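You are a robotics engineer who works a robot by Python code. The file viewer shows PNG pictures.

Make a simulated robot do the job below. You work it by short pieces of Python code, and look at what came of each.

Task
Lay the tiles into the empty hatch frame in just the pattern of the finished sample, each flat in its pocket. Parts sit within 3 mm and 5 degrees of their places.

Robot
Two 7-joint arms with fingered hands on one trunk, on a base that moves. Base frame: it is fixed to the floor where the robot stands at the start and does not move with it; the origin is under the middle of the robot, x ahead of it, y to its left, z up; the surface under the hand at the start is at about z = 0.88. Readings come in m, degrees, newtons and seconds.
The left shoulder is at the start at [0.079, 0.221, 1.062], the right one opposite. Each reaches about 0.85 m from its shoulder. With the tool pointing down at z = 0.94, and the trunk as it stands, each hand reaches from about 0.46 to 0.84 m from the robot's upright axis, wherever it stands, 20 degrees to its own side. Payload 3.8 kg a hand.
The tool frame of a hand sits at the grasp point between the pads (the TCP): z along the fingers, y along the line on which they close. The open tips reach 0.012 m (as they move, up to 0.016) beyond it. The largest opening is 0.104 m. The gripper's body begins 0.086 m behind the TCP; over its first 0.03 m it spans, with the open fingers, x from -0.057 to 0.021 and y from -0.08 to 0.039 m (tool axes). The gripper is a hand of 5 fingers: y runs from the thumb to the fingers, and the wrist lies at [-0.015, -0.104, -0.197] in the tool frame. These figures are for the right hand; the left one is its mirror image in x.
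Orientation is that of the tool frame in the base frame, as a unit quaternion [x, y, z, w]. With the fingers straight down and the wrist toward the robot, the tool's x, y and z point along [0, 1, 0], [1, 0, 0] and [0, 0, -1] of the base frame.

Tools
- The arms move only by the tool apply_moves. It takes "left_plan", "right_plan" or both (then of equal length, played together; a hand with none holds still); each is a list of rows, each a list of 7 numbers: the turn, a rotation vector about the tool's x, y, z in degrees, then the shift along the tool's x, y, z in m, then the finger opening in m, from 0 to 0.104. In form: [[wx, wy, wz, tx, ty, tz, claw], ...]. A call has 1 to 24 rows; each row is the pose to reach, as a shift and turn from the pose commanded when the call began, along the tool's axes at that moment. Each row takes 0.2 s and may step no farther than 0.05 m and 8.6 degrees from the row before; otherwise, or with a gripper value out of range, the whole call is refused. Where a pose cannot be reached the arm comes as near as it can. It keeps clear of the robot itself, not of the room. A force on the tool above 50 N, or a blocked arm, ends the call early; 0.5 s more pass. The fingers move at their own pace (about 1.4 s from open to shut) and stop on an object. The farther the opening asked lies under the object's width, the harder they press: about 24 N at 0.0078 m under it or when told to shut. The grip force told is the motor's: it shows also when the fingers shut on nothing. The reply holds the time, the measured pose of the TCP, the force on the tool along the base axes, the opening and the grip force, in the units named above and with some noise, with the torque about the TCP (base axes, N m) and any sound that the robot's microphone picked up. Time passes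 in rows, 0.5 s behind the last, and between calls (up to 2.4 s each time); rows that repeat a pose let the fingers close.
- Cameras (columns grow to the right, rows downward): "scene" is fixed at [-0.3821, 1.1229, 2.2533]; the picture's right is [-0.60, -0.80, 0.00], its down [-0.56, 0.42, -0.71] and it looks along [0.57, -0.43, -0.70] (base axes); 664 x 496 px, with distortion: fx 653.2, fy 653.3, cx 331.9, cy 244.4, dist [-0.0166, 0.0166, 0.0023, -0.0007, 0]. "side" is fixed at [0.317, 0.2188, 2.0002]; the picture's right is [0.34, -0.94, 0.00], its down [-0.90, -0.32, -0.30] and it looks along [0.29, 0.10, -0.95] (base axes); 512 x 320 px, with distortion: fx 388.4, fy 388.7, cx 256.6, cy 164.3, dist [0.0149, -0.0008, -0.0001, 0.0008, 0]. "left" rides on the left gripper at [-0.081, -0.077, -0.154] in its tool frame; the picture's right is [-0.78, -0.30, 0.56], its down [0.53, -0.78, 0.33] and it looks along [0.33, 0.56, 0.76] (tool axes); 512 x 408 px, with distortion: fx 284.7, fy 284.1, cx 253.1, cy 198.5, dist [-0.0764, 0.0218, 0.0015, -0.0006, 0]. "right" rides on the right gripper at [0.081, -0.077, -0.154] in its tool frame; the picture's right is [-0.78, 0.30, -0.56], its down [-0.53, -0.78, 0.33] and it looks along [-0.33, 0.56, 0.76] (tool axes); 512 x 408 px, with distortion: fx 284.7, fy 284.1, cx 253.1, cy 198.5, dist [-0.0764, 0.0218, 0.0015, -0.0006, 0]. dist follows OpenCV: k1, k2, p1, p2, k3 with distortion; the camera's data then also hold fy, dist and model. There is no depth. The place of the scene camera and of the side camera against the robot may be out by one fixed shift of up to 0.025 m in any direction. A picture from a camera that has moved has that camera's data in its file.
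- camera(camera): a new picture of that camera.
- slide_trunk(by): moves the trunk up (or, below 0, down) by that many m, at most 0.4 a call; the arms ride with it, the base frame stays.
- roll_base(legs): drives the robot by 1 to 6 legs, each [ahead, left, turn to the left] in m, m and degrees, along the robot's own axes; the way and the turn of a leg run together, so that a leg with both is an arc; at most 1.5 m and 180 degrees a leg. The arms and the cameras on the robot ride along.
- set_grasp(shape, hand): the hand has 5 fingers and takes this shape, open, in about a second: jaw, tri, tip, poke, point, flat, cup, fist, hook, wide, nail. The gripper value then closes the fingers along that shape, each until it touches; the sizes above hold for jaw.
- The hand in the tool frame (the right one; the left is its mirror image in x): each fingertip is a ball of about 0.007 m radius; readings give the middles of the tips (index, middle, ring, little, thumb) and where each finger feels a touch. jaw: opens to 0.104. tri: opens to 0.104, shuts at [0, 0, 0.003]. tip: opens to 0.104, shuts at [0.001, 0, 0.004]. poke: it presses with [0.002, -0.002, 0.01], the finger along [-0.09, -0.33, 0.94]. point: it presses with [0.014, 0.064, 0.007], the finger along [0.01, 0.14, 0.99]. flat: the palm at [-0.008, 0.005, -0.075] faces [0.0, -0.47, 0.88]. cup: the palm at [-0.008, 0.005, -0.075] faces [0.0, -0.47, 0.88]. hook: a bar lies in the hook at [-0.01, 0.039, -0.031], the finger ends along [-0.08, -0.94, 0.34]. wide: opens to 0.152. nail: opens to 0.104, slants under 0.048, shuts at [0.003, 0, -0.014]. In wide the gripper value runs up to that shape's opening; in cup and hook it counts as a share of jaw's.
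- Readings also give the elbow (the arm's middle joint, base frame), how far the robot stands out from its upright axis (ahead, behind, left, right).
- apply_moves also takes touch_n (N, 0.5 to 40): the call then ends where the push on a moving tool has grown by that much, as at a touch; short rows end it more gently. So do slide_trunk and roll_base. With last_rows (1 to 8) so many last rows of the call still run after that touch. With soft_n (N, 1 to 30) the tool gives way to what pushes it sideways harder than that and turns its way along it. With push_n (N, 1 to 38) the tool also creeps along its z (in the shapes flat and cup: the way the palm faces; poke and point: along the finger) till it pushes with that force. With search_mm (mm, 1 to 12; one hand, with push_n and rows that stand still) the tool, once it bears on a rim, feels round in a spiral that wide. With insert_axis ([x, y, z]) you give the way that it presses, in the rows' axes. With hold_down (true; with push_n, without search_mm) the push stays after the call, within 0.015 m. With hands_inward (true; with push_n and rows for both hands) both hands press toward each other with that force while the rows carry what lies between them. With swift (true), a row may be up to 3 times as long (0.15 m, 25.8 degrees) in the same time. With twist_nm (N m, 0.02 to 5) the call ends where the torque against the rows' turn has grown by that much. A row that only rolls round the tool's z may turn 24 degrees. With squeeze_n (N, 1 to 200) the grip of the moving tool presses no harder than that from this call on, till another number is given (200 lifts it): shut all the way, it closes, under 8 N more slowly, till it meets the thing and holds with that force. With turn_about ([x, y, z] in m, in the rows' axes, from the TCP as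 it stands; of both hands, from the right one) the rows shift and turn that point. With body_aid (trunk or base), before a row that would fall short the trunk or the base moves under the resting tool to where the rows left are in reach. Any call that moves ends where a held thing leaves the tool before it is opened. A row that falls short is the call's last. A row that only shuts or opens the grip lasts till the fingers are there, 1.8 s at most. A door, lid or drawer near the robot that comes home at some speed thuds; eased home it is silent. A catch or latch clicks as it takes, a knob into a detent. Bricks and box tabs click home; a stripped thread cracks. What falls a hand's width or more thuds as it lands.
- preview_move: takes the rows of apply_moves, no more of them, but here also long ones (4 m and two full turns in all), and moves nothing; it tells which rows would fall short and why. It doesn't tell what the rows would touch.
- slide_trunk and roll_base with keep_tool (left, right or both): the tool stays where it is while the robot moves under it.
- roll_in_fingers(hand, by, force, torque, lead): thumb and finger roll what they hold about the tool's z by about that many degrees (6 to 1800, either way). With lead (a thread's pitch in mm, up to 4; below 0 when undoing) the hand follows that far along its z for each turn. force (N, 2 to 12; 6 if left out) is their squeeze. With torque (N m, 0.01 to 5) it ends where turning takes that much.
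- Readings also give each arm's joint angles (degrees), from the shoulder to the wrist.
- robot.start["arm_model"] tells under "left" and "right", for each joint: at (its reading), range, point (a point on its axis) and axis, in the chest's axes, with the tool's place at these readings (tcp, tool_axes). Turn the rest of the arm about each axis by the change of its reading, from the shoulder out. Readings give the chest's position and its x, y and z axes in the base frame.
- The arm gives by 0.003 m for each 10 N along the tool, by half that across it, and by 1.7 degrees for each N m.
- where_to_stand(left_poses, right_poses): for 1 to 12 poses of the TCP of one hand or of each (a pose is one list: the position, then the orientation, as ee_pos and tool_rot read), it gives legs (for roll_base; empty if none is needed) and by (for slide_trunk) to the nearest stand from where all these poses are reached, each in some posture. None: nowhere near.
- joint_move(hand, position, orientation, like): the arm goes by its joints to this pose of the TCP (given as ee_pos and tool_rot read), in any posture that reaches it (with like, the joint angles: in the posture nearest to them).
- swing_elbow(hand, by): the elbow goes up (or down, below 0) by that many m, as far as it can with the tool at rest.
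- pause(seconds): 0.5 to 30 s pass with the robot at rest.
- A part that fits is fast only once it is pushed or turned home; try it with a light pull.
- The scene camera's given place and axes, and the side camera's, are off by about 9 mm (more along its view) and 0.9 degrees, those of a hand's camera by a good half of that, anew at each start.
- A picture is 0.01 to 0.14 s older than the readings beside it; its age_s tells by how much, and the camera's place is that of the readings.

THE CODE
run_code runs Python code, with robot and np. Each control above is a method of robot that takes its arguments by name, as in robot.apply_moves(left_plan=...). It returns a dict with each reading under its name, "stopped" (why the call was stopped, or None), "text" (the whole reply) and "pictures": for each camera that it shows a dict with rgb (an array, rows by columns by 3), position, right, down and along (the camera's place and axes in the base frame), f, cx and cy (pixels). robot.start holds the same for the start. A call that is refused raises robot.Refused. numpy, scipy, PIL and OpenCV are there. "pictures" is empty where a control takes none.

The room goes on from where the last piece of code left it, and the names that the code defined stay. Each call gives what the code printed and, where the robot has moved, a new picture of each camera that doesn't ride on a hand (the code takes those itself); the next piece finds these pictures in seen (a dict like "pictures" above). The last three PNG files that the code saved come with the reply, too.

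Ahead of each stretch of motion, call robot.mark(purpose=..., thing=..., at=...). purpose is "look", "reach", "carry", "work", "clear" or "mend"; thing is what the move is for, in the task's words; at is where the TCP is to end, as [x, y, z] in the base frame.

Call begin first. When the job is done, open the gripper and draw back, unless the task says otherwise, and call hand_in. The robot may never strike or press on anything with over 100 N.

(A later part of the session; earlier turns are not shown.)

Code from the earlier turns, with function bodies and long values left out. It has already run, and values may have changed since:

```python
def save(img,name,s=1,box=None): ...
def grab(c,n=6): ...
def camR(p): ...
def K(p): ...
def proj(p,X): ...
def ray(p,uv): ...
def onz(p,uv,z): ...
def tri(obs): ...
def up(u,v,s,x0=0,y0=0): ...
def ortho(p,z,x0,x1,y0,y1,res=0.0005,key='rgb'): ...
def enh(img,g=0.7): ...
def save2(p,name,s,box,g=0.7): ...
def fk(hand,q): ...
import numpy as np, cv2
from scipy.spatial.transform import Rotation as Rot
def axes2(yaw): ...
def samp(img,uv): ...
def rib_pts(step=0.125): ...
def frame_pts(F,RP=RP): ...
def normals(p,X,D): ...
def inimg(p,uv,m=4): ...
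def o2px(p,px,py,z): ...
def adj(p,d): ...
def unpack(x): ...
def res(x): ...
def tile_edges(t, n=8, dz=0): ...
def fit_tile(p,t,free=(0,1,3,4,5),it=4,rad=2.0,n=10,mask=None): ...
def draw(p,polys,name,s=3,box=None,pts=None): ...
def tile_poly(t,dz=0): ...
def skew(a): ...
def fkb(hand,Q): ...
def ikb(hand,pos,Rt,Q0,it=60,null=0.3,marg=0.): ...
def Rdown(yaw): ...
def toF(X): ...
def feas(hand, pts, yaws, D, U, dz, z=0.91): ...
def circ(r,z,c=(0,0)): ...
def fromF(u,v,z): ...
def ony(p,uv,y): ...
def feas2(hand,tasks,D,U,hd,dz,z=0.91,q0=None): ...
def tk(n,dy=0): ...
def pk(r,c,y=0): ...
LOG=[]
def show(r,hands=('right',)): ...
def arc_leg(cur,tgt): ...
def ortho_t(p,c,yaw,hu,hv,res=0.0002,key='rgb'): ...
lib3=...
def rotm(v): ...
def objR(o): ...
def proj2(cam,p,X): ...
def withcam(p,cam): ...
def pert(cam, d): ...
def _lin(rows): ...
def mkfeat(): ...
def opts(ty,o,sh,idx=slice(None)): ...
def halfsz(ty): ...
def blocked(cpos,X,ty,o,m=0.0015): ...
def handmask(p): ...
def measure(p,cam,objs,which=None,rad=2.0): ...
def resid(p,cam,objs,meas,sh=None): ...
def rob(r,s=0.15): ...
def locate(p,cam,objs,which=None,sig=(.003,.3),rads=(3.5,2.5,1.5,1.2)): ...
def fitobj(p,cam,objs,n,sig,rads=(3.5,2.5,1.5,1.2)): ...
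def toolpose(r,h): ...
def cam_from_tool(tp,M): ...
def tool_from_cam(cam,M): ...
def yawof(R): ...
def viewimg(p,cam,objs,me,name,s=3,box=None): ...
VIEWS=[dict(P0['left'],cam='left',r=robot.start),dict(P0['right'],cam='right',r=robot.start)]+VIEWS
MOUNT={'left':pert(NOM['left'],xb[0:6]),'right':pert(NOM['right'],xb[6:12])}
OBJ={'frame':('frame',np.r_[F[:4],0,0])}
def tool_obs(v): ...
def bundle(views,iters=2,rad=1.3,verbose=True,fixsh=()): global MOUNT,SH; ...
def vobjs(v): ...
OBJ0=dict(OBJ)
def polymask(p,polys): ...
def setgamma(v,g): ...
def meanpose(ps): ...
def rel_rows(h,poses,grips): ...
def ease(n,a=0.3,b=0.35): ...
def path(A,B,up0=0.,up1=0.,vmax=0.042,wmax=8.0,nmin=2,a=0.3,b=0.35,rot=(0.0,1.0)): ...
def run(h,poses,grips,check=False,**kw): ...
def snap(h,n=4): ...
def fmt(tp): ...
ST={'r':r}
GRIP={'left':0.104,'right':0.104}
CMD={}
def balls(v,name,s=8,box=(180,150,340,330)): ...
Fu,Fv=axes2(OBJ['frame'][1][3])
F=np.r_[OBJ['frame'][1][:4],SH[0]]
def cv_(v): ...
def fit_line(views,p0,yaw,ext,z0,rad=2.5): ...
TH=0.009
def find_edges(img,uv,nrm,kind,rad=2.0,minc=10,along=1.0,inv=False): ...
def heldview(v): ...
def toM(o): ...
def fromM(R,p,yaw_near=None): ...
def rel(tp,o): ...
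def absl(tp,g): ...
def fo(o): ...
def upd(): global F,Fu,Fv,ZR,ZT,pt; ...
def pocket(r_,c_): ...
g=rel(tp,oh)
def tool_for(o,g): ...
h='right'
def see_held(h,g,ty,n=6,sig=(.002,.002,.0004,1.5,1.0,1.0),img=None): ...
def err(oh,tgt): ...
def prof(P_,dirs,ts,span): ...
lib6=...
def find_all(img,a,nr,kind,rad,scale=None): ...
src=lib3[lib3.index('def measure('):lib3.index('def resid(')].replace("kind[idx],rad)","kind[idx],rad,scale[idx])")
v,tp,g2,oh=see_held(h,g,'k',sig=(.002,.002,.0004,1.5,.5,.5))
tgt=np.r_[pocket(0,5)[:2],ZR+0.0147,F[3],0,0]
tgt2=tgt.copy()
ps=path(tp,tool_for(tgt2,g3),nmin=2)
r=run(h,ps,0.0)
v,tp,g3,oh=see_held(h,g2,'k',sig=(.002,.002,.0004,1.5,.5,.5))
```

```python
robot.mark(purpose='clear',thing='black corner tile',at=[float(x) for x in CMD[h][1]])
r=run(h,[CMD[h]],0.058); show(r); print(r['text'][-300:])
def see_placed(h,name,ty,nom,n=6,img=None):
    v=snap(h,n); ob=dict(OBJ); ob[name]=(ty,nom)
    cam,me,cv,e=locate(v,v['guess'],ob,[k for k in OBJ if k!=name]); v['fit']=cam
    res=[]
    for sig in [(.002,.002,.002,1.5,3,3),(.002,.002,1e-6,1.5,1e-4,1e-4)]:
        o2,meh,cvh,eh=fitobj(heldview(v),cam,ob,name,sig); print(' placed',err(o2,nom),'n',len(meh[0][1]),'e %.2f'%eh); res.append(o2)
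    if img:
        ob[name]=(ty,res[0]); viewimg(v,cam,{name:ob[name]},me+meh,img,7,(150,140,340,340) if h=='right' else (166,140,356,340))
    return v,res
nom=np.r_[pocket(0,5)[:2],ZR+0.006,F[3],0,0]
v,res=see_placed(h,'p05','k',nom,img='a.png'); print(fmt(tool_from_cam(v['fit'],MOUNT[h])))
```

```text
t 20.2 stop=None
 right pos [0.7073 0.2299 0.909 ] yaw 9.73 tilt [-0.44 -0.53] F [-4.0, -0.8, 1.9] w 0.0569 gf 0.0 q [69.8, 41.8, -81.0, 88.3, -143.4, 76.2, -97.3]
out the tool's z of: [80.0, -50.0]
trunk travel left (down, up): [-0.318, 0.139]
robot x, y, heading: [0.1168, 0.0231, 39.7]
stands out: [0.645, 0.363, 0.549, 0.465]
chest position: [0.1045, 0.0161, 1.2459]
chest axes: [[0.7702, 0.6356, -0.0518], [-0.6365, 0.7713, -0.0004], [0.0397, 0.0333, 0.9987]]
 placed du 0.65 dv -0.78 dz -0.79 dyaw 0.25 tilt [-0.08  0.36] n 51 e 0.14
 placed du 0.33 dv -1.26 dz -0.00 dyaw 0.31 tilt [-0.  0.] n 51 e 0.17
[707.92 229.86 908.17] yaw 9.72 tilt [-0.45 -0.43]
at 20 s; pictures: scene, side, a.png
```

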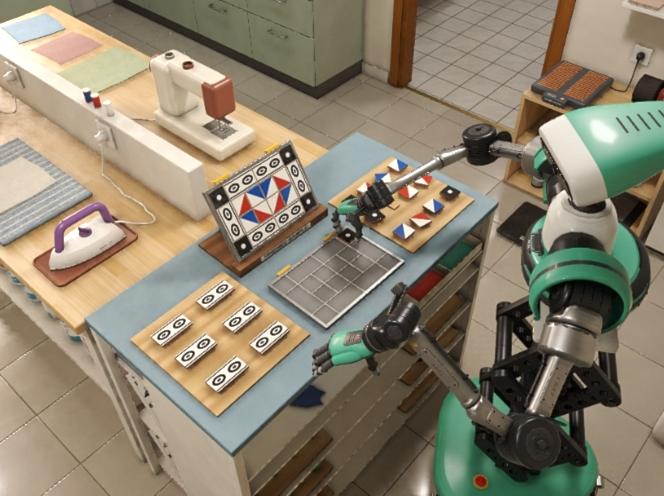

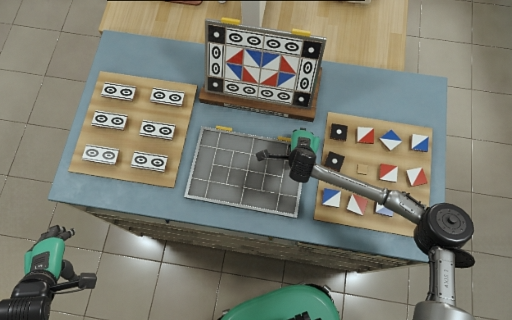

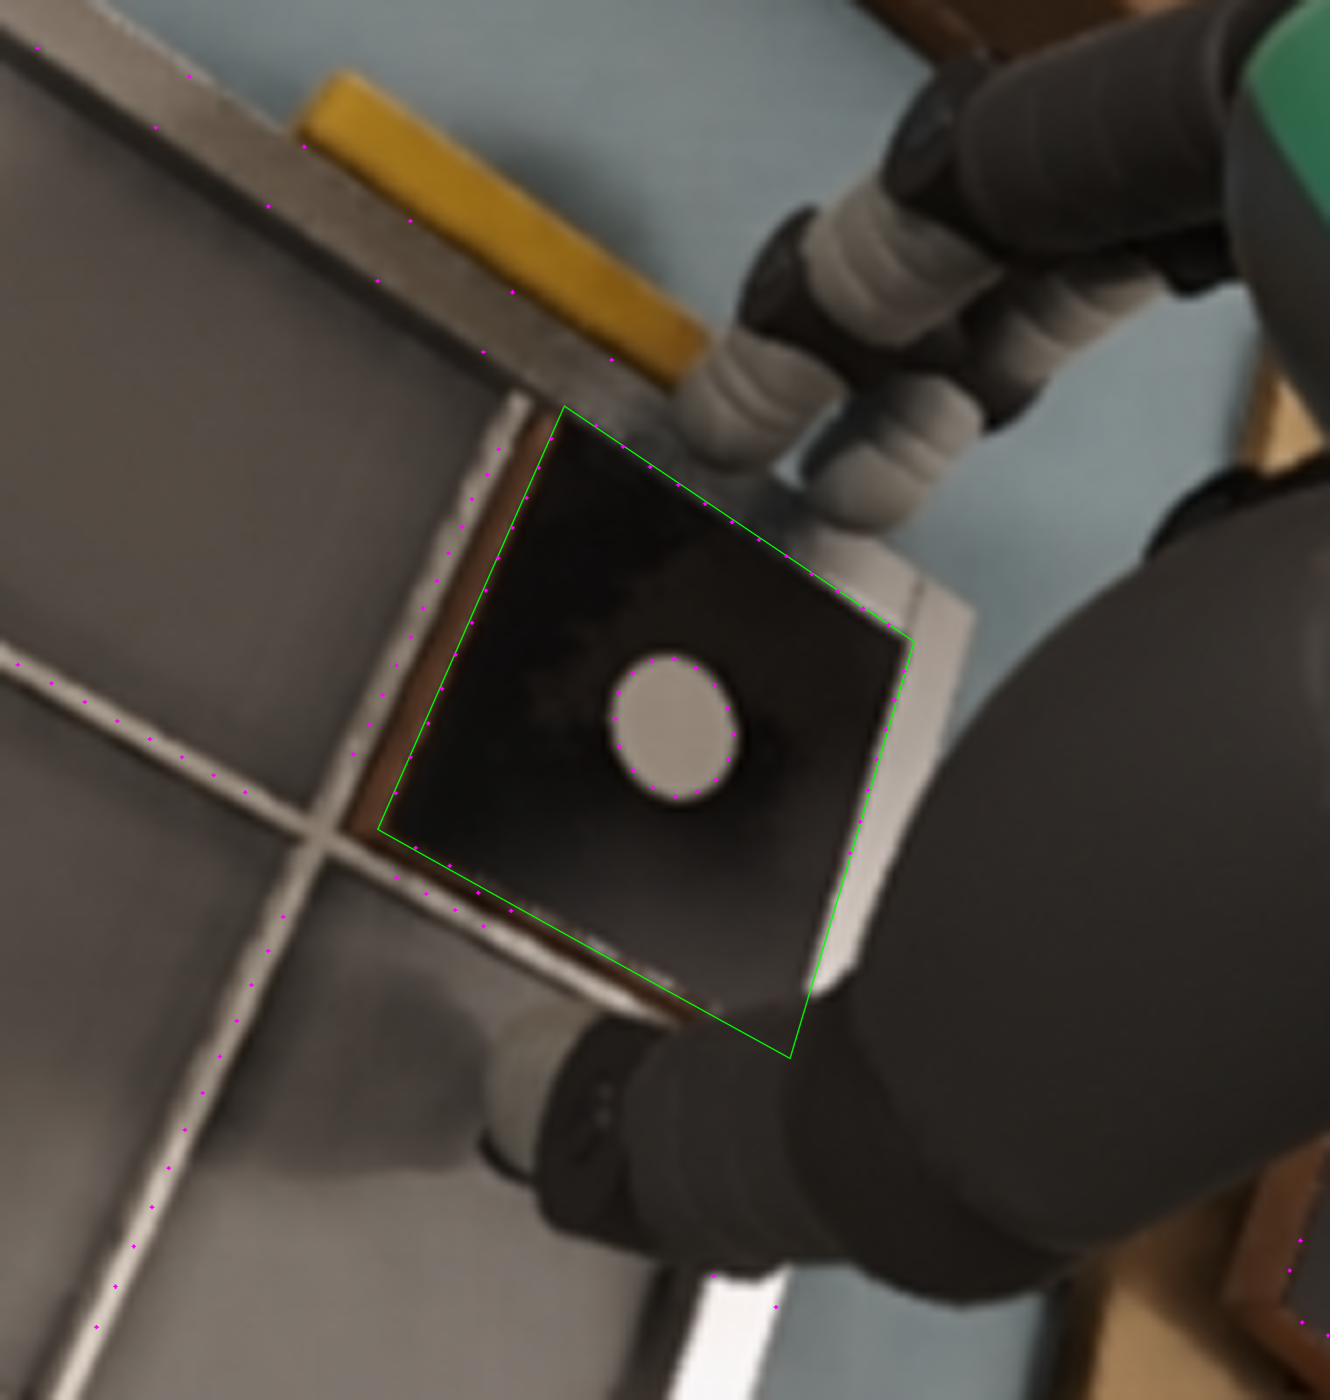

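```python
OBJ['p05']=('k',res[0]*[1,1,1,1,0,0])
lib7=r'''
def hop(A,B,zt,s0=0.008,s1=0.016,vmax=0.044,wmax=8.2,vz=0.014):
    """up from A, over at height zt, straight down onto B"""
    z=np.array([0,0,1.]); a=A[1]+z*s0; b=B[1]+z*s1; t=np.linspace(0,1,1200)[:,None]
    ta=np.r_[a[:2],max(zt,a[2]+.01)]; tb=np.r_[b[:2],max(zt,b[2]+.01)]
    c=[a,(a+ta*2)/3,ta,tb,(b+tb*2)/3,b]
    Xb=sum(bc*t**k*(1-t)**(5-k)*c[k] for k,bc in enumerate((1,5,10,10,5,1)))
    X=np.r_[np.linspace(A[1],a,100)[:-1],Xb,np.linspace(b,B[1],100)[1:]]
    hd=np.r_[0,np.cumsum(np.linalg.norm(np.diff(X[:,:2],axis=0),axis=1))]; f=hd/hd[-1]
    rv=Rot.from_matrix(B[0]@A[0].T).as_rotvec(); ang=np.degrees(np.linalg.norm(rv))
    d=np.diff(X,axis=0); ds=np.hypot(np.maximum(np.linalg.norm(d[:,:2],axis=1)/vmax,np.diff(f)*ang/wmax),d[:,2]/vz)+1e-9
    S=np.r_[0,np.cumsum(ds)]; n=int(np.ceil(S[-1]+2.0)); e=ease(n,1.5/n,2.5/n)*S[-1]
    return [(Rot.from_rotvec(rv*np.interp(q,S,f)).as_matrix()@A[0],np.array([np.interp(q,S,X[:,i]) for i in range(3)])) for q in e]
def L3(x): return [round(float(a),4) for a in x[:3]]
def lookup(h,n=4,skip=()):
    v=snap(h,n); cam,me,cv,e=locate(v,v['guess'],OBJ,[k for k in OBJ if k not in skip]); v['fit']=cam; v['me']=me; v['e']=e
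    v['static']=[k for k in OBJ if k in OBJ0 and OBJ[k] is OBJ0[k]]; v['others']={k:OBJ[k] for k in OBJ if k not in v['static']}
    return v,tool_from_cam(cam,MOUNT[h])
DATA=[]
def note(h,tag,tp):
    c=CMD[h]; d=tp[1]-c[1]; dr=np.degrees(Rot.from_matrix(tp[0]@c[0].T).as_rotvec())
    DATA.append((h,tag,c,tp,ST['r'])); print(' %s: track err u %.2f v %.2f z %.2f yaw %.2f tilt %s  F %s q %s'%(tag,d@Fu*1e3,d@Fv*1e3,d[2]*1e3,dr[2],np.round(dr[:2],2),ST['r'][h+'_force'],ST['r'][h+'_joint angles']))
GZ=0.0005
def grasp_pose(n,dy): o=OBJ[n][1]; return Rdown(o[3]+dy),o[:3]+[0,0,GZ]
def go(h,ps,grip,**kw):
    assert len(ps)<=24,len(ps)
    pv=run(h,ps,grip,check=True)['text']
    if not pv.startswith('every row is in reach'): raise RuntimeError(pv)
    r=run(h,ps,grip,**kw)
    if r['stopped']: raise RuntimeError(r['text'])
    return r
def reach(h,n,dy,thing,op=0.064):
    G=grasp_pose(n,dy); robot.mark(purpose='reach',thing=thing,at=L3(G[1]))
    ps=hop(CMD[h],G,0.952,s1=0.014)
    go(h,ps,[GRIP[h]]*2+[op]*(len(ps)-2))
    v,tp=lookup(h); VIEWS.append(v); note(h,'at '+n,tp); print('  seen',[(m[0],len(m[1])) for m in v['me']],'e %.2f'%v['e'],'rows',len(ps))
    CMD[h]=tp; return v
def grip(h,n,dy,sq=5):
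    G=grasp_pose(n,dy); tp=CMD[h]; d=tp[0].T@(G[1]-tp[1]); ang=np.degrees(np.linalg.norm(Rot.from_matrix(G[0]@tp[0].T).as_rotvec()))
    assert np.linalg.norm(d)<0.005 and ang<3,(d,ang)
    if abs(d[2])>0.0006 or np.hypot(d[0],d[1])>0.0016 or ang>1.0: r=run(h,[G,G],[0.058,0.0],squeeze_n=sq)
    else: r=run(h,[tp],[0.0],squeeze_n=sq)
    ty,o=OBJ.pop(n); v=snap(h,4); ob=dict(OBJ); ob['t']=(ty,o)
    cam,me,cv,e=locate(v,v['guess'],ob,list(OBJ)); v['fit']=cam; tp=tool_from_cam(cam,MOUNT[h]); note(h,'grip',tp); CMD[h]=tp
    oh,meh,cvh,eh=fitobj(heldview(v),cam,{'t':(ty,o)},'t',(.002,.002,.0001,2,.1,.1)); g=rel(tp,oh)
    print('  w %.4f gf %.1f'%(r[h+'_grip_width'],r[h+'_grip_force']),r.get(h+'_touch'),'\n  tile moved',err(oh,o),'in tool',np.round(g[1]*1e3,2),'n',len(meh[0][1]),'e %.2f'%eh)
    assert 0.042<r[h+'_grip_width']<0.050
    HELD[h]=dict(ty=ty,g=g,g0=g,name=n); v['meh']=meh; v['oh']=oh; return v
HELD={}
HS=(.002,.002,.0004,1.5,.4,.4)
def target(h,rc,toolyaw,tcpz):
    g=HELD[h]['g']; o=absl((Rdown(F[3]+toolyaw),np.zeros(3)),g); k=np.round((o[3]-F[3])/90)
    return np.r_[pocket(*rc)[:2],ZR+tcpz-g[1][2],F[3]+90*k,0,0]
def look_held(h,tag,img=None):
    H=HELD[h]; v,tp,g,oh=see_held(h,H['g0'],H['ty'],n=5,sig=HS,img=img); H['g']=g; H['oh']=oh; note(h,tag,tp); CMD[h]=tp
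    print('  ->',err(oh,H['tgt']),' tcp over rib %.2f'%((tp[1][2]-ZR)*1e3)); return v
def carry(h,rc,toolyaw,tcpz,thing,img=None):
    H=HELD[h]; H['tgt']=tgt=target(h,rc,toolyaw,tcpz); H['rc']=rc; B=tool_for(tgt,H['g'])
    robot.mark(purpose='carry',thing=thing,at=L3(B[1]))
    ps=hop(CMD[h],(B[0],B[1]+[0,0,0.003]),0.952,s0=0.010,s1=0.016)
    go(h,ps,0.0); v=look_held(h,'over pocket (%d rows)'%len(ps),img); VIEWS.append(v); return v
def nudge(h,img=None):
    H=HELD[h]; ps=path(CMD[h],tool_for(H['tgt'],H['g']),nmin=2); r=run(h,ps,0.0); return look_held(h,'nudged',img)
def worst(h):
    H=HELD[h]; a=halfsz(H['ty']); o=H['oh']; t=H['tgt']; w=0
    for sx in (1,-1):
        for sy in (1,-1):
            q=np.array([sx*a[0],sy*a[1],-TH]); d=o[:3]+objR(o)@q-t[:3]-objR(t)@q; w=max(w,abs(d@Fu),abs(d@Fv))
    return w*1e3
def release(h,thing,img='a.png',op=0.057):
    H=HELD[h]; robot.mark(purpose='clear',thing=thing,at=L3(CMD[h][1]))
    r=run(h,[CMD[h]],op); print(' open: F',r[h+'_force'],r.get(h+'_touch'),r['stopped'])
    nom=H['tgt'].copy(); nom[2]=ZR+0.0056; name='p%s_%s'%H['rc']
    v,res=see_placed(h,name,H['ty'],nom,n=5,img=img); CMD[h]=tool_from_cam(v['fit'],MOUNT[h])
    OBJ[name]=(H['ty'],res[0]*[1,1,1,1,0,0]); NOMS[name]=nom; return v,res
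'''
open('lib7.py','w').write(lib7); exec(lib7); NOMS={'p05':nom}
# the hand is pressed back by the hinge, so keep the commanded pose as it was
ps=hop(CMD[h],grasp_pose('C4',0),0.952,s1=0.014)
for R,p in ps: print(p,round(yawof(R),1))
v=reach('right','C4',0,'black corner tile')
viewimg(v,v['fit'],OBJ,v['me'],'a.png',2)
```

```text
[0.7101 0.2294 0.9119] 9.5
[0.7099 0.2279 0.9241] 9.5
[0.707  0.2069 0.9352] 9.5
[0.702  0.1698 0.9409] 9.6
[0.6965 0.1295 0.944 ] 9.7
[0.6909 0.0884 0.9456] 9.7
[0.6853 0.047  0.9462] 9.8
[0.6797 0.0056 0.9461] 9.9
[ 0.6741 -0.0357  0.9451] 10.0
[ 0.6686 -0.0765  0.9429] 10.1
[ 0.6633 -0.1155  0.9385] 10.2
[ 0.6596 -0.1426  0.9289] 10.2
[ 0.6592 -0.1453  0.9164] 10.2
[ 0.6592 -0.1453  0.9084] 10.2
[ 0.6592 -0.1453  0.9057] 10.2
 at C4: track err u -0.34 v -0.07 z 1.49 yaw 0.35 tilt [-0.44  0.05]  F [0.4, 0.0, 1.0] q [61.3, 113.3, -94.5, 129.3, -148.3, 39.4, -100.1]
  seen [('A3', 50), ('A4', 64), ('B3', 64), ('B4', 51), ('C2', 17), ('C3', 63), ('C4', 39)] e 0.17 rows 15
at 24 s; pictures: scene, side, a.png
```

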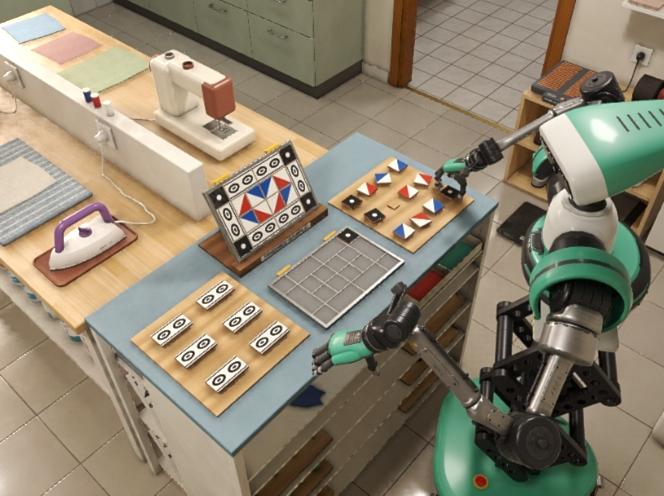

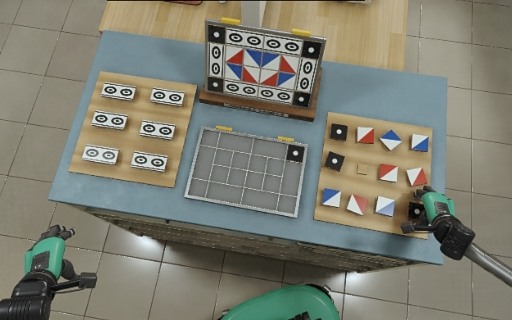

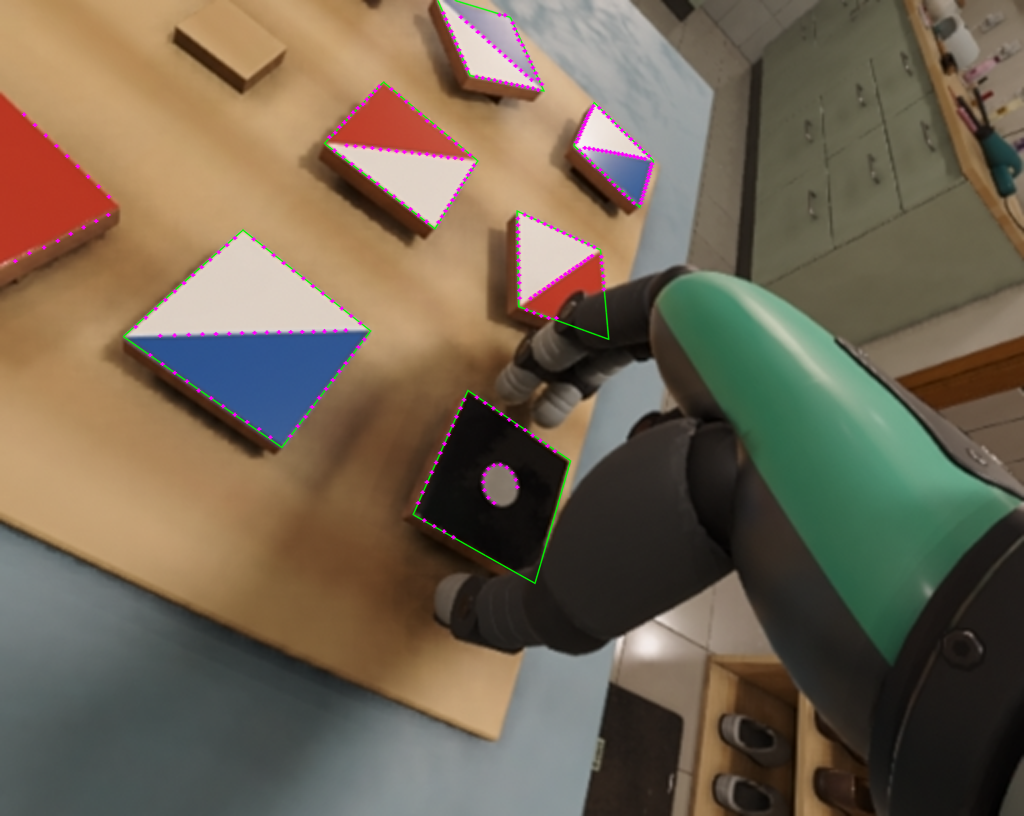

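```python
v=grip('right','C4',0)
v=carry('right',(3,5),0,0.0137,'black corner tile',img='a.png')
```

```text
grip: track err u -0.73 v 0.19 z 0.28 yaw -0.18 tilt [0.27 0.07]  F [-0.6, 0.1, -0.2] q [61.4, 113.4, -94.8, 129.2, -148.5, 39.0, -99.2]
  w 0.0428 gf 5.0 [[0.0096, 0.0232, 0.0041], [-0.0083, 0.023, 0.0044], None, None, [-0.0001, -0.0244, 0.0032]] 
  tile moved du -0.59 dv -1.39 dz -0.01 dyaw -0.36 tilt [-0.03  0.01] in tool [-0.12 -1.58  0.79] n 46 e 0.11
 seen [('frame', 288), ('A1', 48), ('A2', 16), ('p05', 64)] e 0.10 sd [0.12 0.17 0.1  0.04 0.02 0.03] held n 46 e 0.14 in tool [-0.16 -1.59  0.71] [-0.01  0.11  0.27]
 over pocket (15 rows): track err u 0.85 v 0.77 z -0.27 yaw -0.07 tilt [ 0.13 -0.12]  F [1.4, -0.6, -0.4] q [66.9, 45.4, -86.3, 117.4, -149.6, 93.2, -76.9]
  -> du 0.88 dv 0.76 dz 2.80 dyaw -0.34 tilt [0.15 0.23]  tcp over rib 16.43
at 29 s; pictures: scene, side, a.png
```

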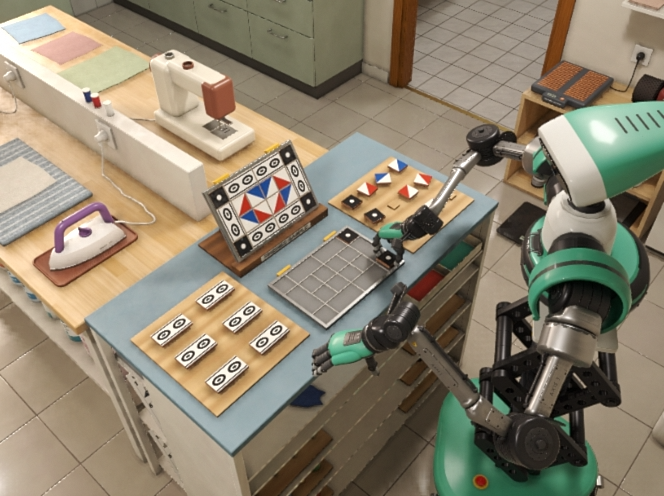

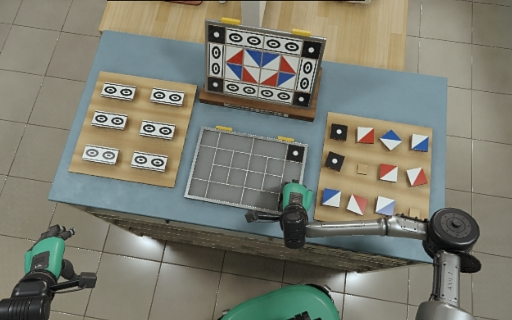

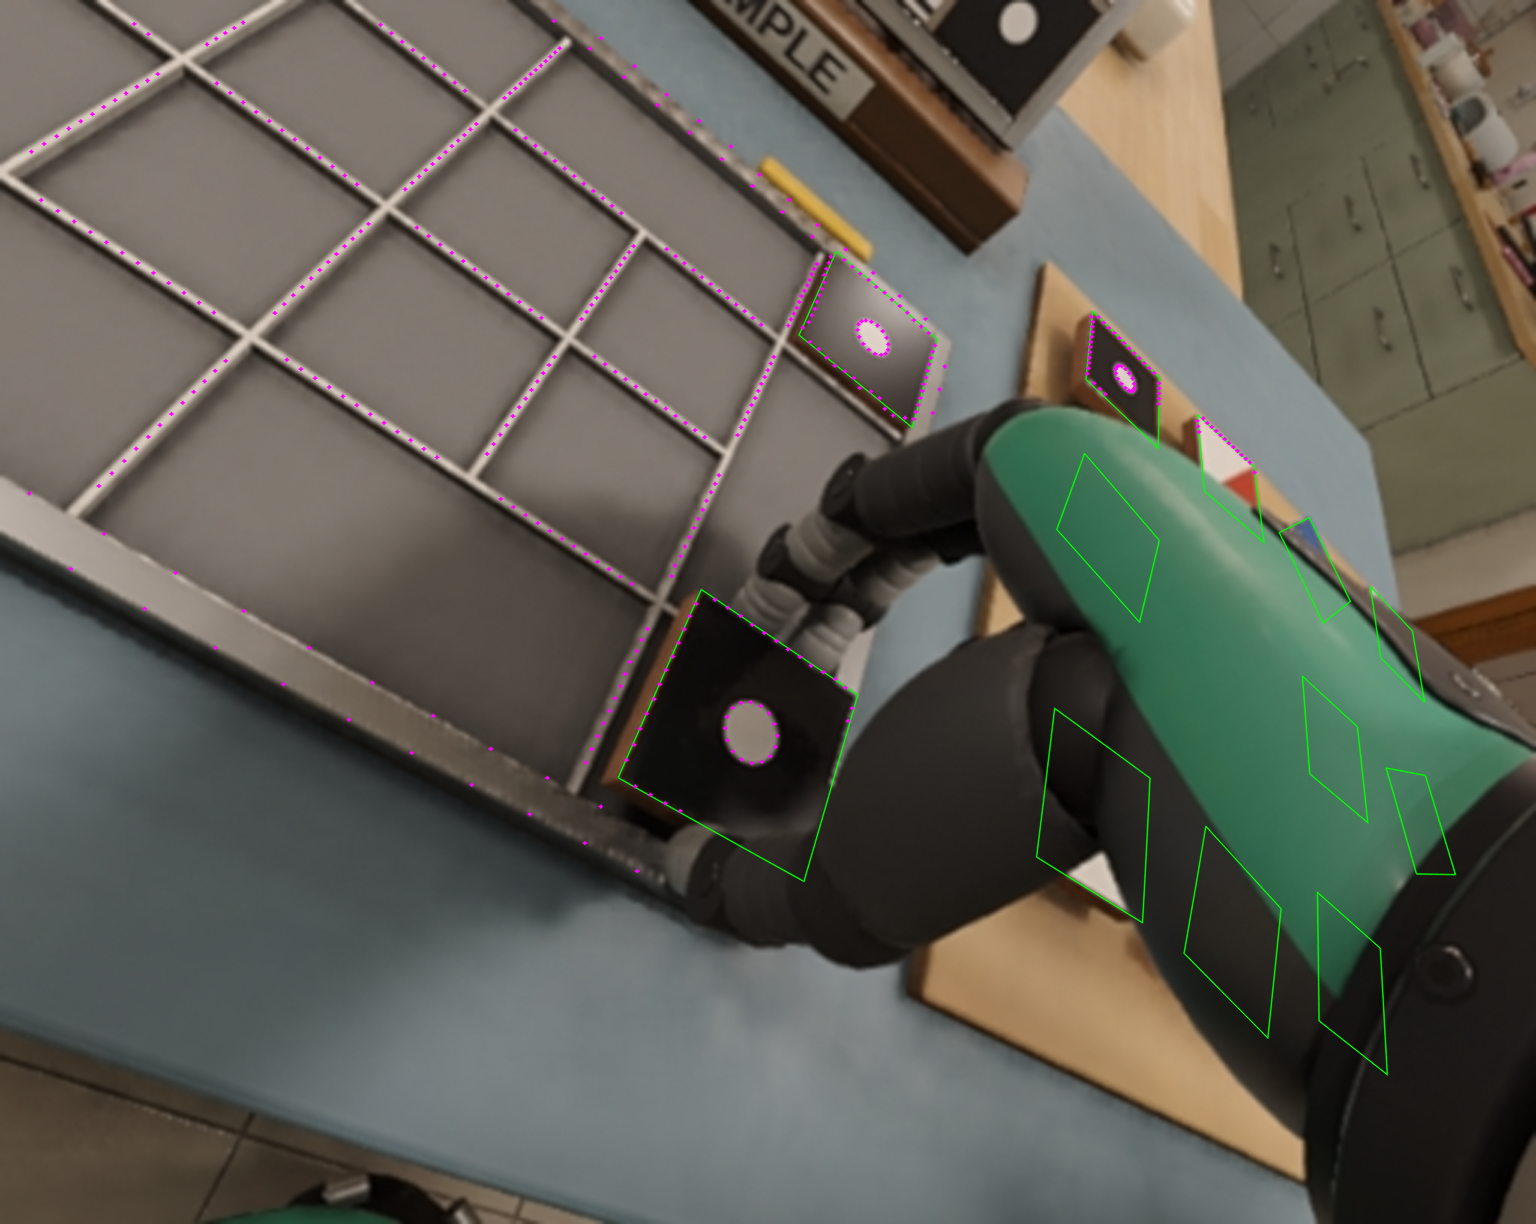

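```python
def settle(h,thing,lim=0.7,img='a.png'):
    v=nudge(h); w=worst(h); print('  worst corner %.2f'%w)
    for k in range(2):
        if w>lim or abs(HELD[h]['oh'][2]-HELD[h]['tgt'][2])>0.0015:
            v=nudge(h); w=worst(h); print('  worst corner %.2f'%w)
    if w>lim+0.1: print('not released'); return None,None
    return release(h,thing,img=img)
v,res=settle('right','black corner tile')
```

```text
seen [('frame', 280), ('A1', 49), ('A2', 19), ('p05', 58)] e 0.10 sd [0.12 0.17 0.11 0.04 0.02 0.03] held n 46 e 0.13 in tool [-0.19 -1.56  0.75] [0.07 0.15 0.34]
 nudged: track err u 0.11 v -0.11 z 0.55 yaw 0.17 tilt [-0.14  0.2 ]  F [0.9, -1.0, 0.5] q [66.9, 45.1, -86.4, 117.0, -149.3, 92.9, -77.5]
  -> du 0.14 dv -0.08 dz 0.52 dyaw 0.10 tilt [-0.31 -0.07]  tcp over rib 14.17
  worst corner 0.19
 open: F [-0.3, 0.3, -0.6] None None
 placed du 0.59 dv 0.05 dz -0.06 dyaw 0.37 tilt [0.08 0.19] n 49 e 0.13
 placed du 0.57 dv 0.04 dz -0.00 dyaw 0.36 tilt [-0.  0.] n 49 e 0.11
at 31 s; pictures: scene, side, a.png
```

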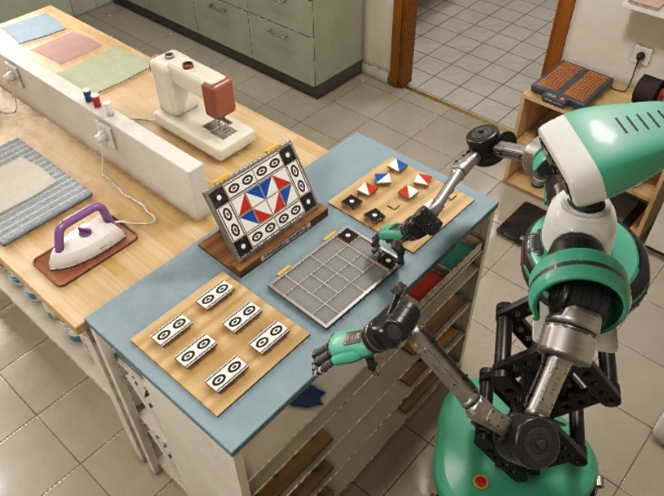

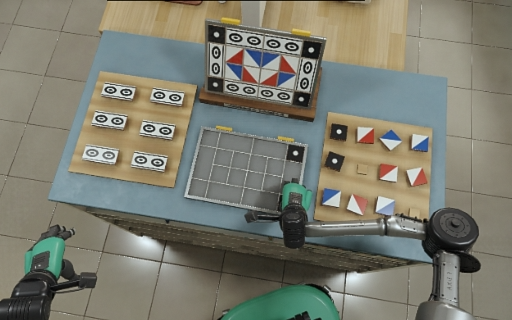

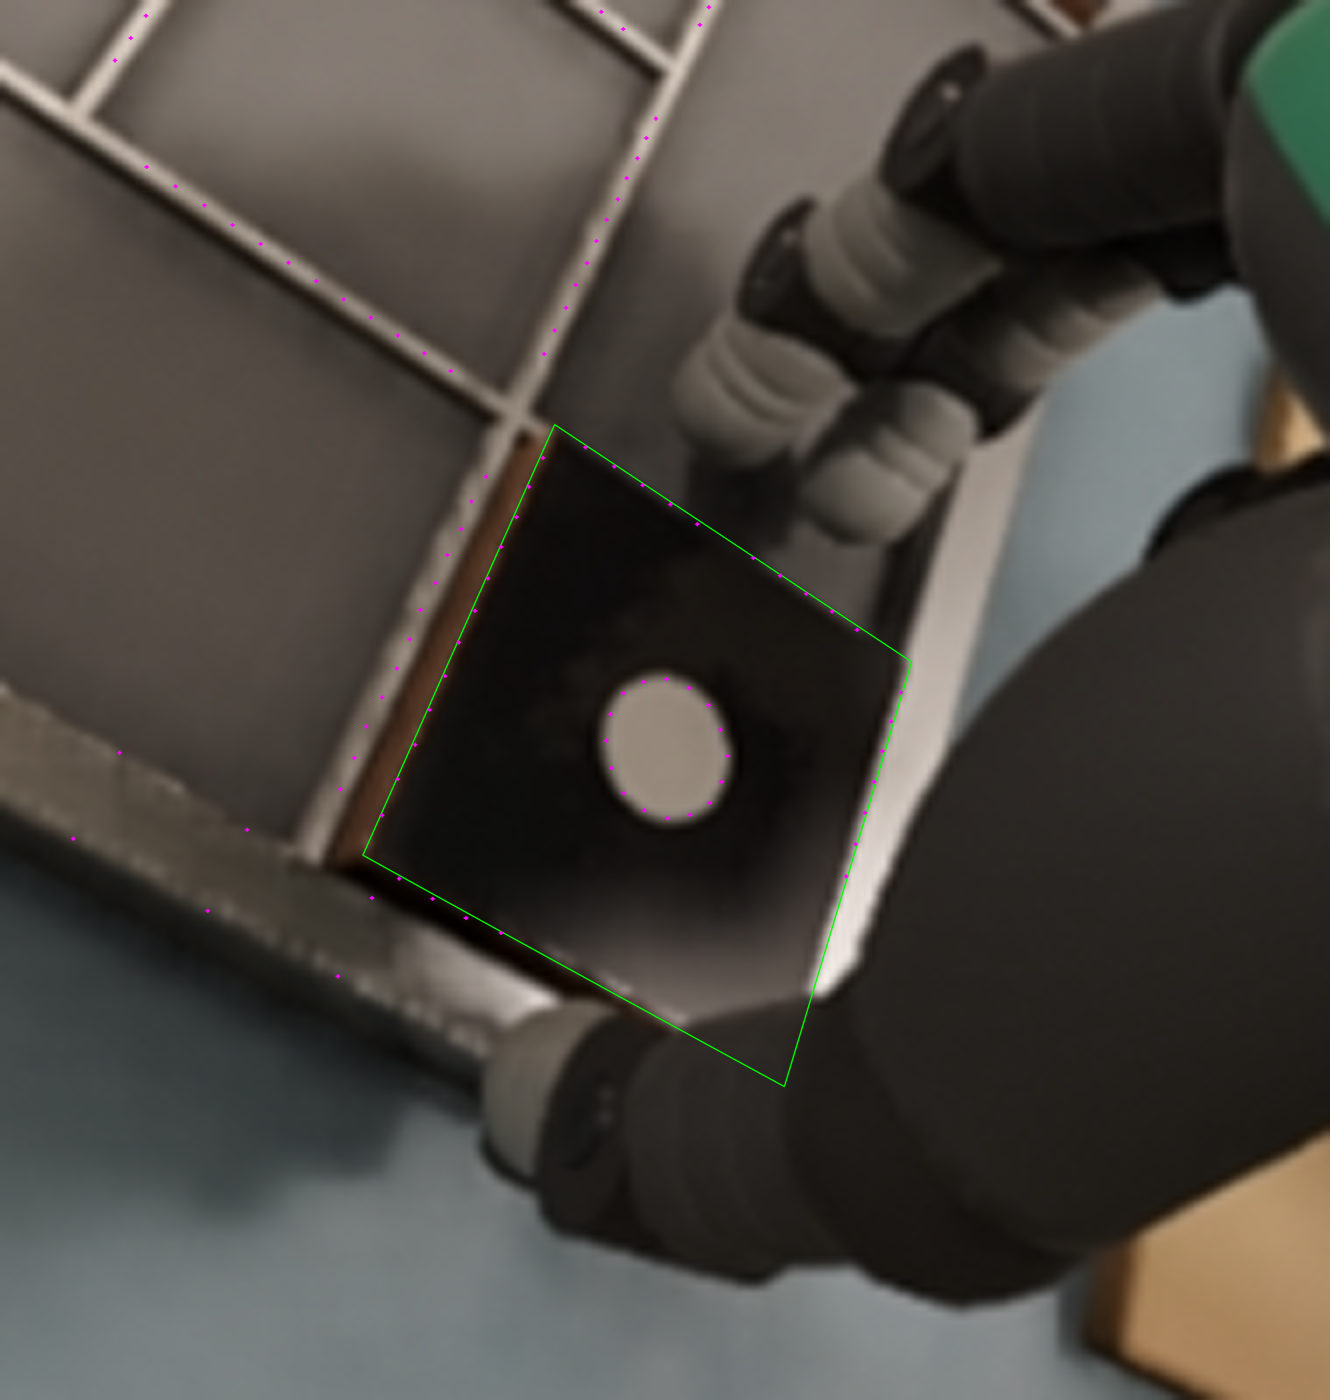

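```python
WANT={(1,1):('red','BR'),(1,2):('blue','TR'),(1,3):('blue','TL'),(1,4):('red','BL'),(2,1):('blue','TR'),(2,2):('red','BL'),(2,3):('red','BR'),(2,4):('blue','TL')}
def colour(v,o):
    out={}
    for k,(a,b) in {'TL':(-1,1),'TR':(1,1),'BL':(-1,-1),'BR':(1,-1)}.items():
        X=np.array([o[:3]+a*Fu*s+b*Fv*t for s,t in ((.007,.007),(.012,.004),(.004,.012),(.010,.010))])
        out[k]=np.median(samp(v['raw'],proj2(v['fit'],v,X)),0)
    return out
def pattern_ok(v,o,rc):
    c=colour(v,o); col,k=WANT[rc]; opp={'TL':'BR','BR':'TL','TR':'BL','BL':'TR'}[k]
    sat=lambda x:(x[0]-x[2])/x.sum()
    a,b=sat(c[k]),sat(c[opp]); ok=(a>b+0.08) if col=='red' else (a<b-0.08)
    print('  pattern',rc,WANT[rc],'colour',c[k].round(),'white',c[opp].round(),'OK' if ok else 'WRONG?'); return ok
v=reach('right','A3',-90,'blue and white tile')
v=grip('right','A3',-90)
viewimg(v,v['fit'],{'t':(HELD['right']['ty'],v['oh'])},v['meh'],'b.png',7,(150,140,340,340))
v=carry('right',(2,4),0,0.0105,'blue and white tile',img='a.png')
pattern_ok(v,HELD['right']['oh'],(2,4))
```

```text
at A3: track err u 1.10 v -0.20 z 0.21 yaw -0.08 tilt [0.23 0.21]  F [0.4, -0.5, -0.2] q [66.4, 63.6, -76.9, 80.6, -137.4, 79.4, -83.0]
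  seen [('A2', 63), ('A3', 41), ('B3', 33), ('B4', 44)] e 0.16 rows 15
 grip: track err u -0.04 v 0.02 z 0.41 yaw -0.02 tilt [ 0.01 -0.03]  F [-0.5, -0.8, 1.4] q [66.4, 63.7, -76.9, 80.6, -137.4, 79.4, -83.0]
  w 0.0434 gf 5.1 [[0.0089, 0.024, 0.004], [-0.0094, 0.0231, 0.0042], None, None, [-0.0001, -0.0262, 0.0032]] 
  tile moved du -0.84 dv -1.24 dz 0.04 dyaw 0.57 tilt [-0.02 -0.03] in tool [ 0.67 -2.06  1.09] n 47 e 0.20
 seen [('frame', 267), ('C1', 12), ('p3_5', 51)] e 0.10 sd [0.15 0.13 0.06 0.04 0.04 0.02] held n 47 e 0.19 in tool [ 0.8  -2.3   0.92] [ 0.   -0.01  0.33]
 over pocket (15 rows): track err u -0.86 v -0.23 z -2.57 yaw -0.02 tilt [-0.26 -0.05]  F [0.0, -0.1, -0.3] q [69.3, 35.0, -85.1, 99.0, -147.1, 88.4, -82.7]
  -> du -0.98 dv -0.47 dz 0.60 dyaw -0.34 tilt [-0.28 -0.  ]  tcp over rib 10.91
  pattern (2, 4) ('blue', 'TL') colour [15. 35. 70.] white [141. 129. 115.] OK
at 39 s; pictures: scene, side, b.png, a.png
```

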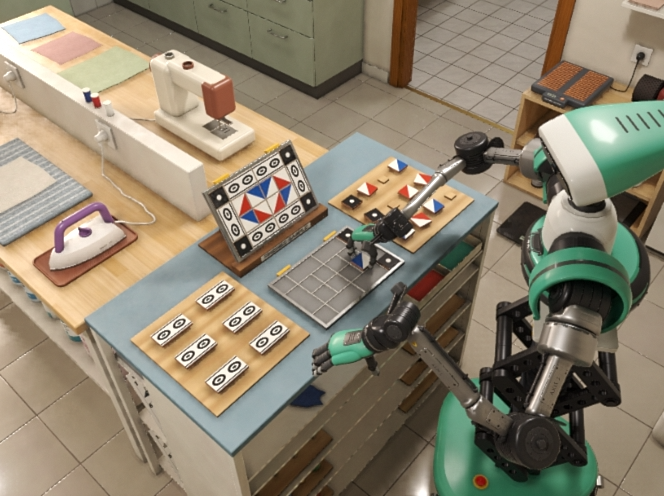

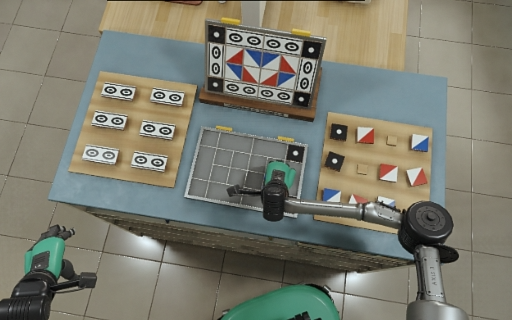

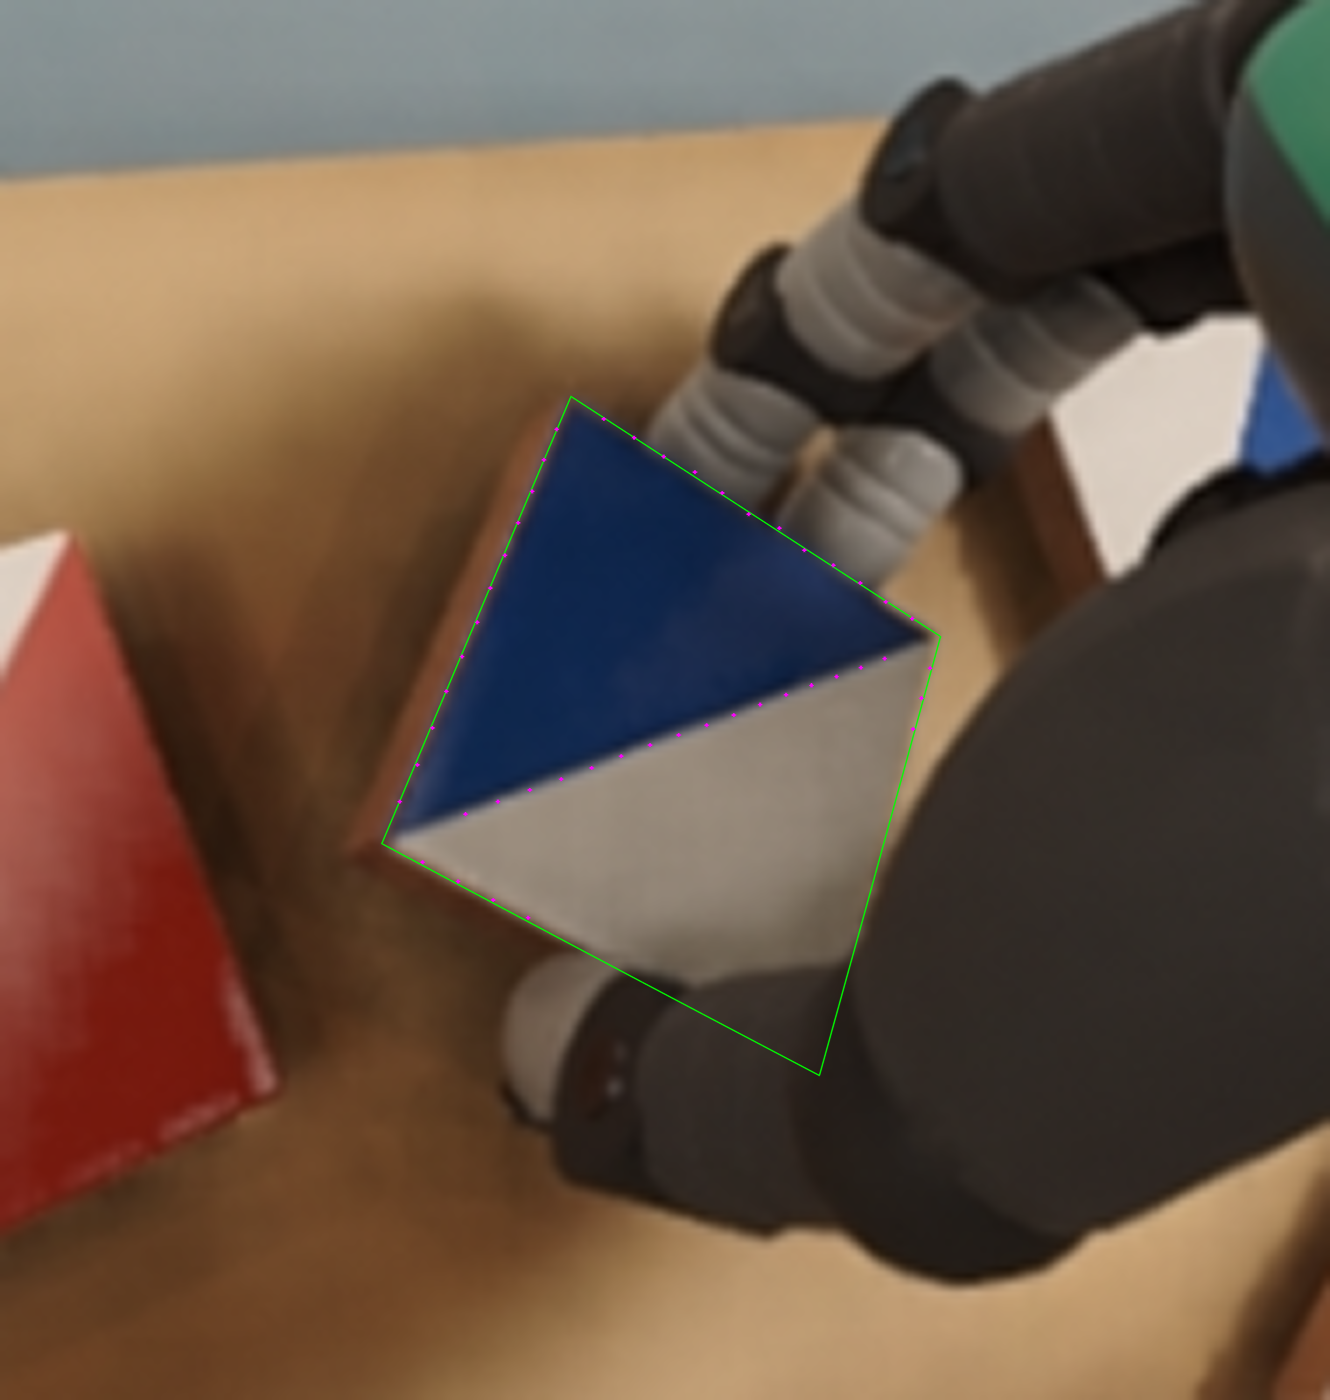

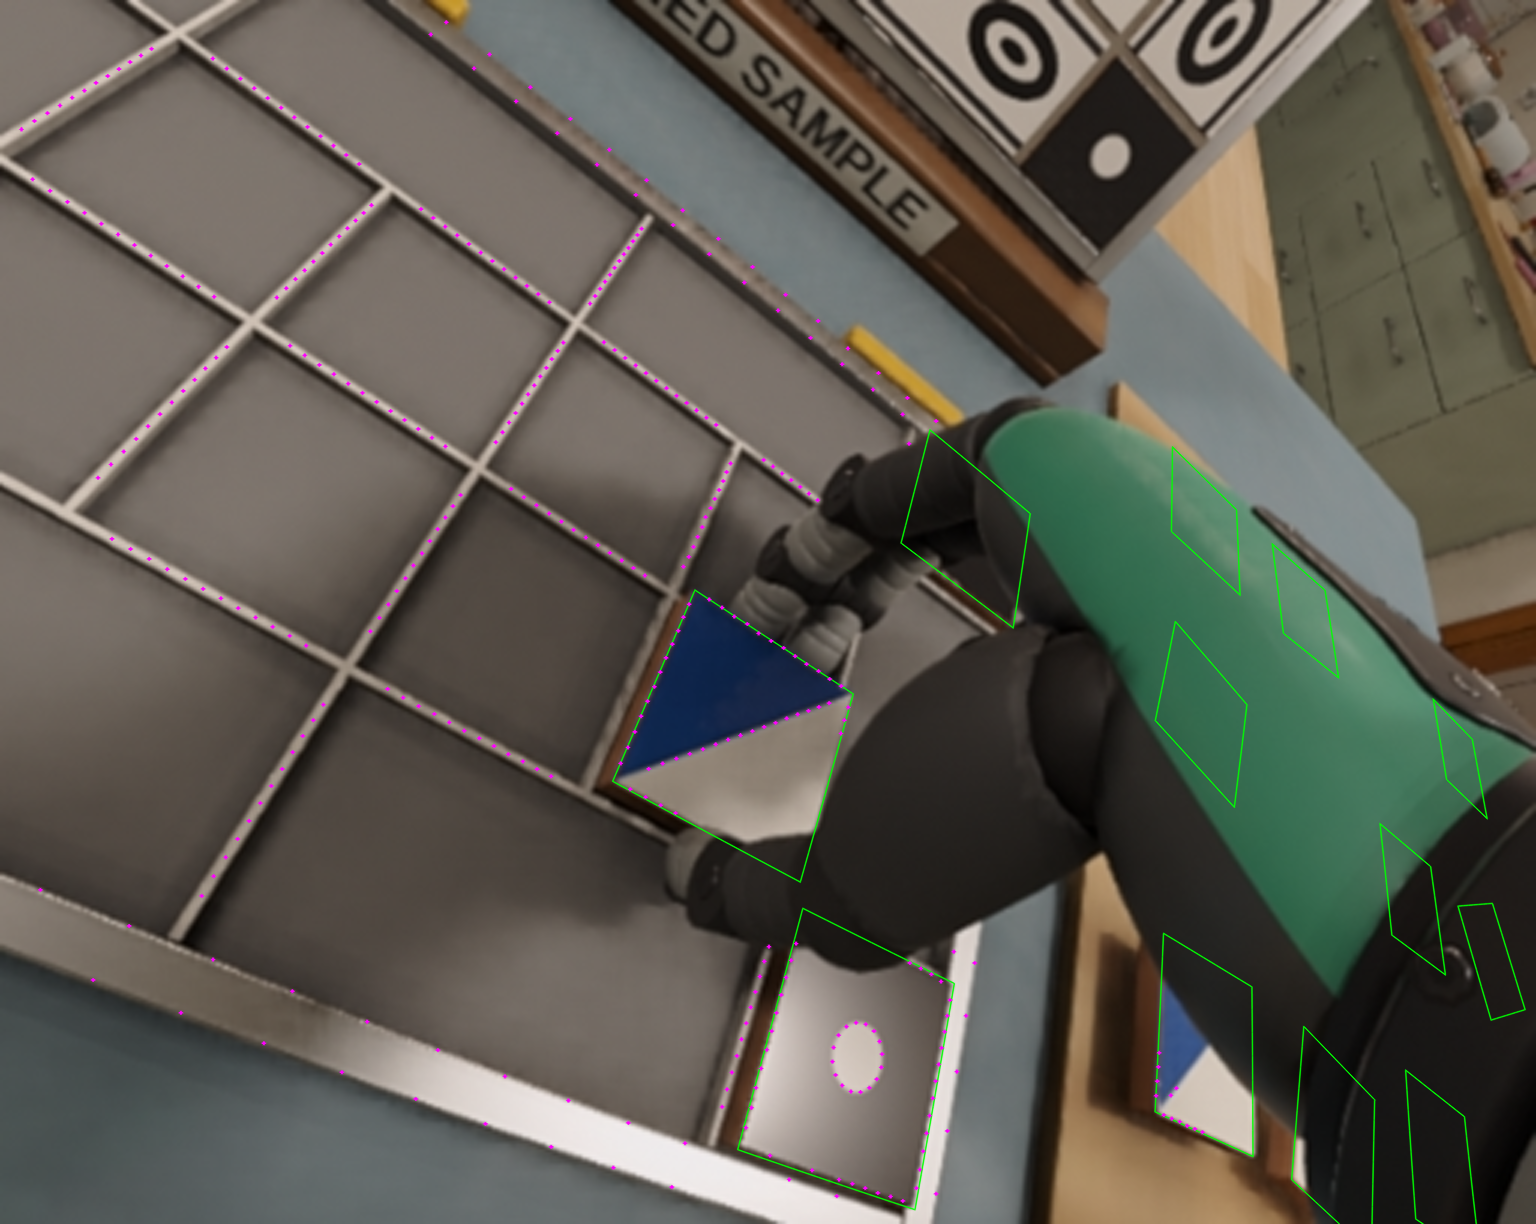

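```python
v,res=settle('right','blue and white tile')
if v is not None: pattern_ok(v,res[0],(2,4))
```

```text
seen [('frame', 279), ('C1', 14), ('p3_5', 48)] e 0.10 sd [0.15 0.13 0.06 0.04 0.04 0.02] held n 47 e 0.17 in tool [ 0.8  -2.3   0.92] [ 0.02 -0.02  0.32]
 nudged: track err u 0.34 v -0.11 z 0.40 yaw 0.10 tilt [-0.25 -0.05]  F [-0.7, -0.6, 0.2] q [69.3, 35.4, -85.2, 99.3, -147.1, 88.0, -83.1]
  -> du 0.35 dv -0.11 dz 0.39 dyaw 0.10 tilt [-0.26  0.01]  tcp over rib 10.71
  worst corner 0.44
 open: F [0.3, -1.0, -1.1] None None
 placed du 0.32 dv -0.28 dz -0.00 dyaw 1.03 tilt [ 0.88 -0.04] n 50 e 0.12
 placed du 0.40 dv -0.23 dz -0.00 dyaw 1.00 tilt [0. 0.] n 49 e 0.11
  pattern (2, 4) ('blue', 'TL') colour [19. 38. 74.] white [154. 141. 127.] OK
at 42 s; pictures: scene, side, a.png
```

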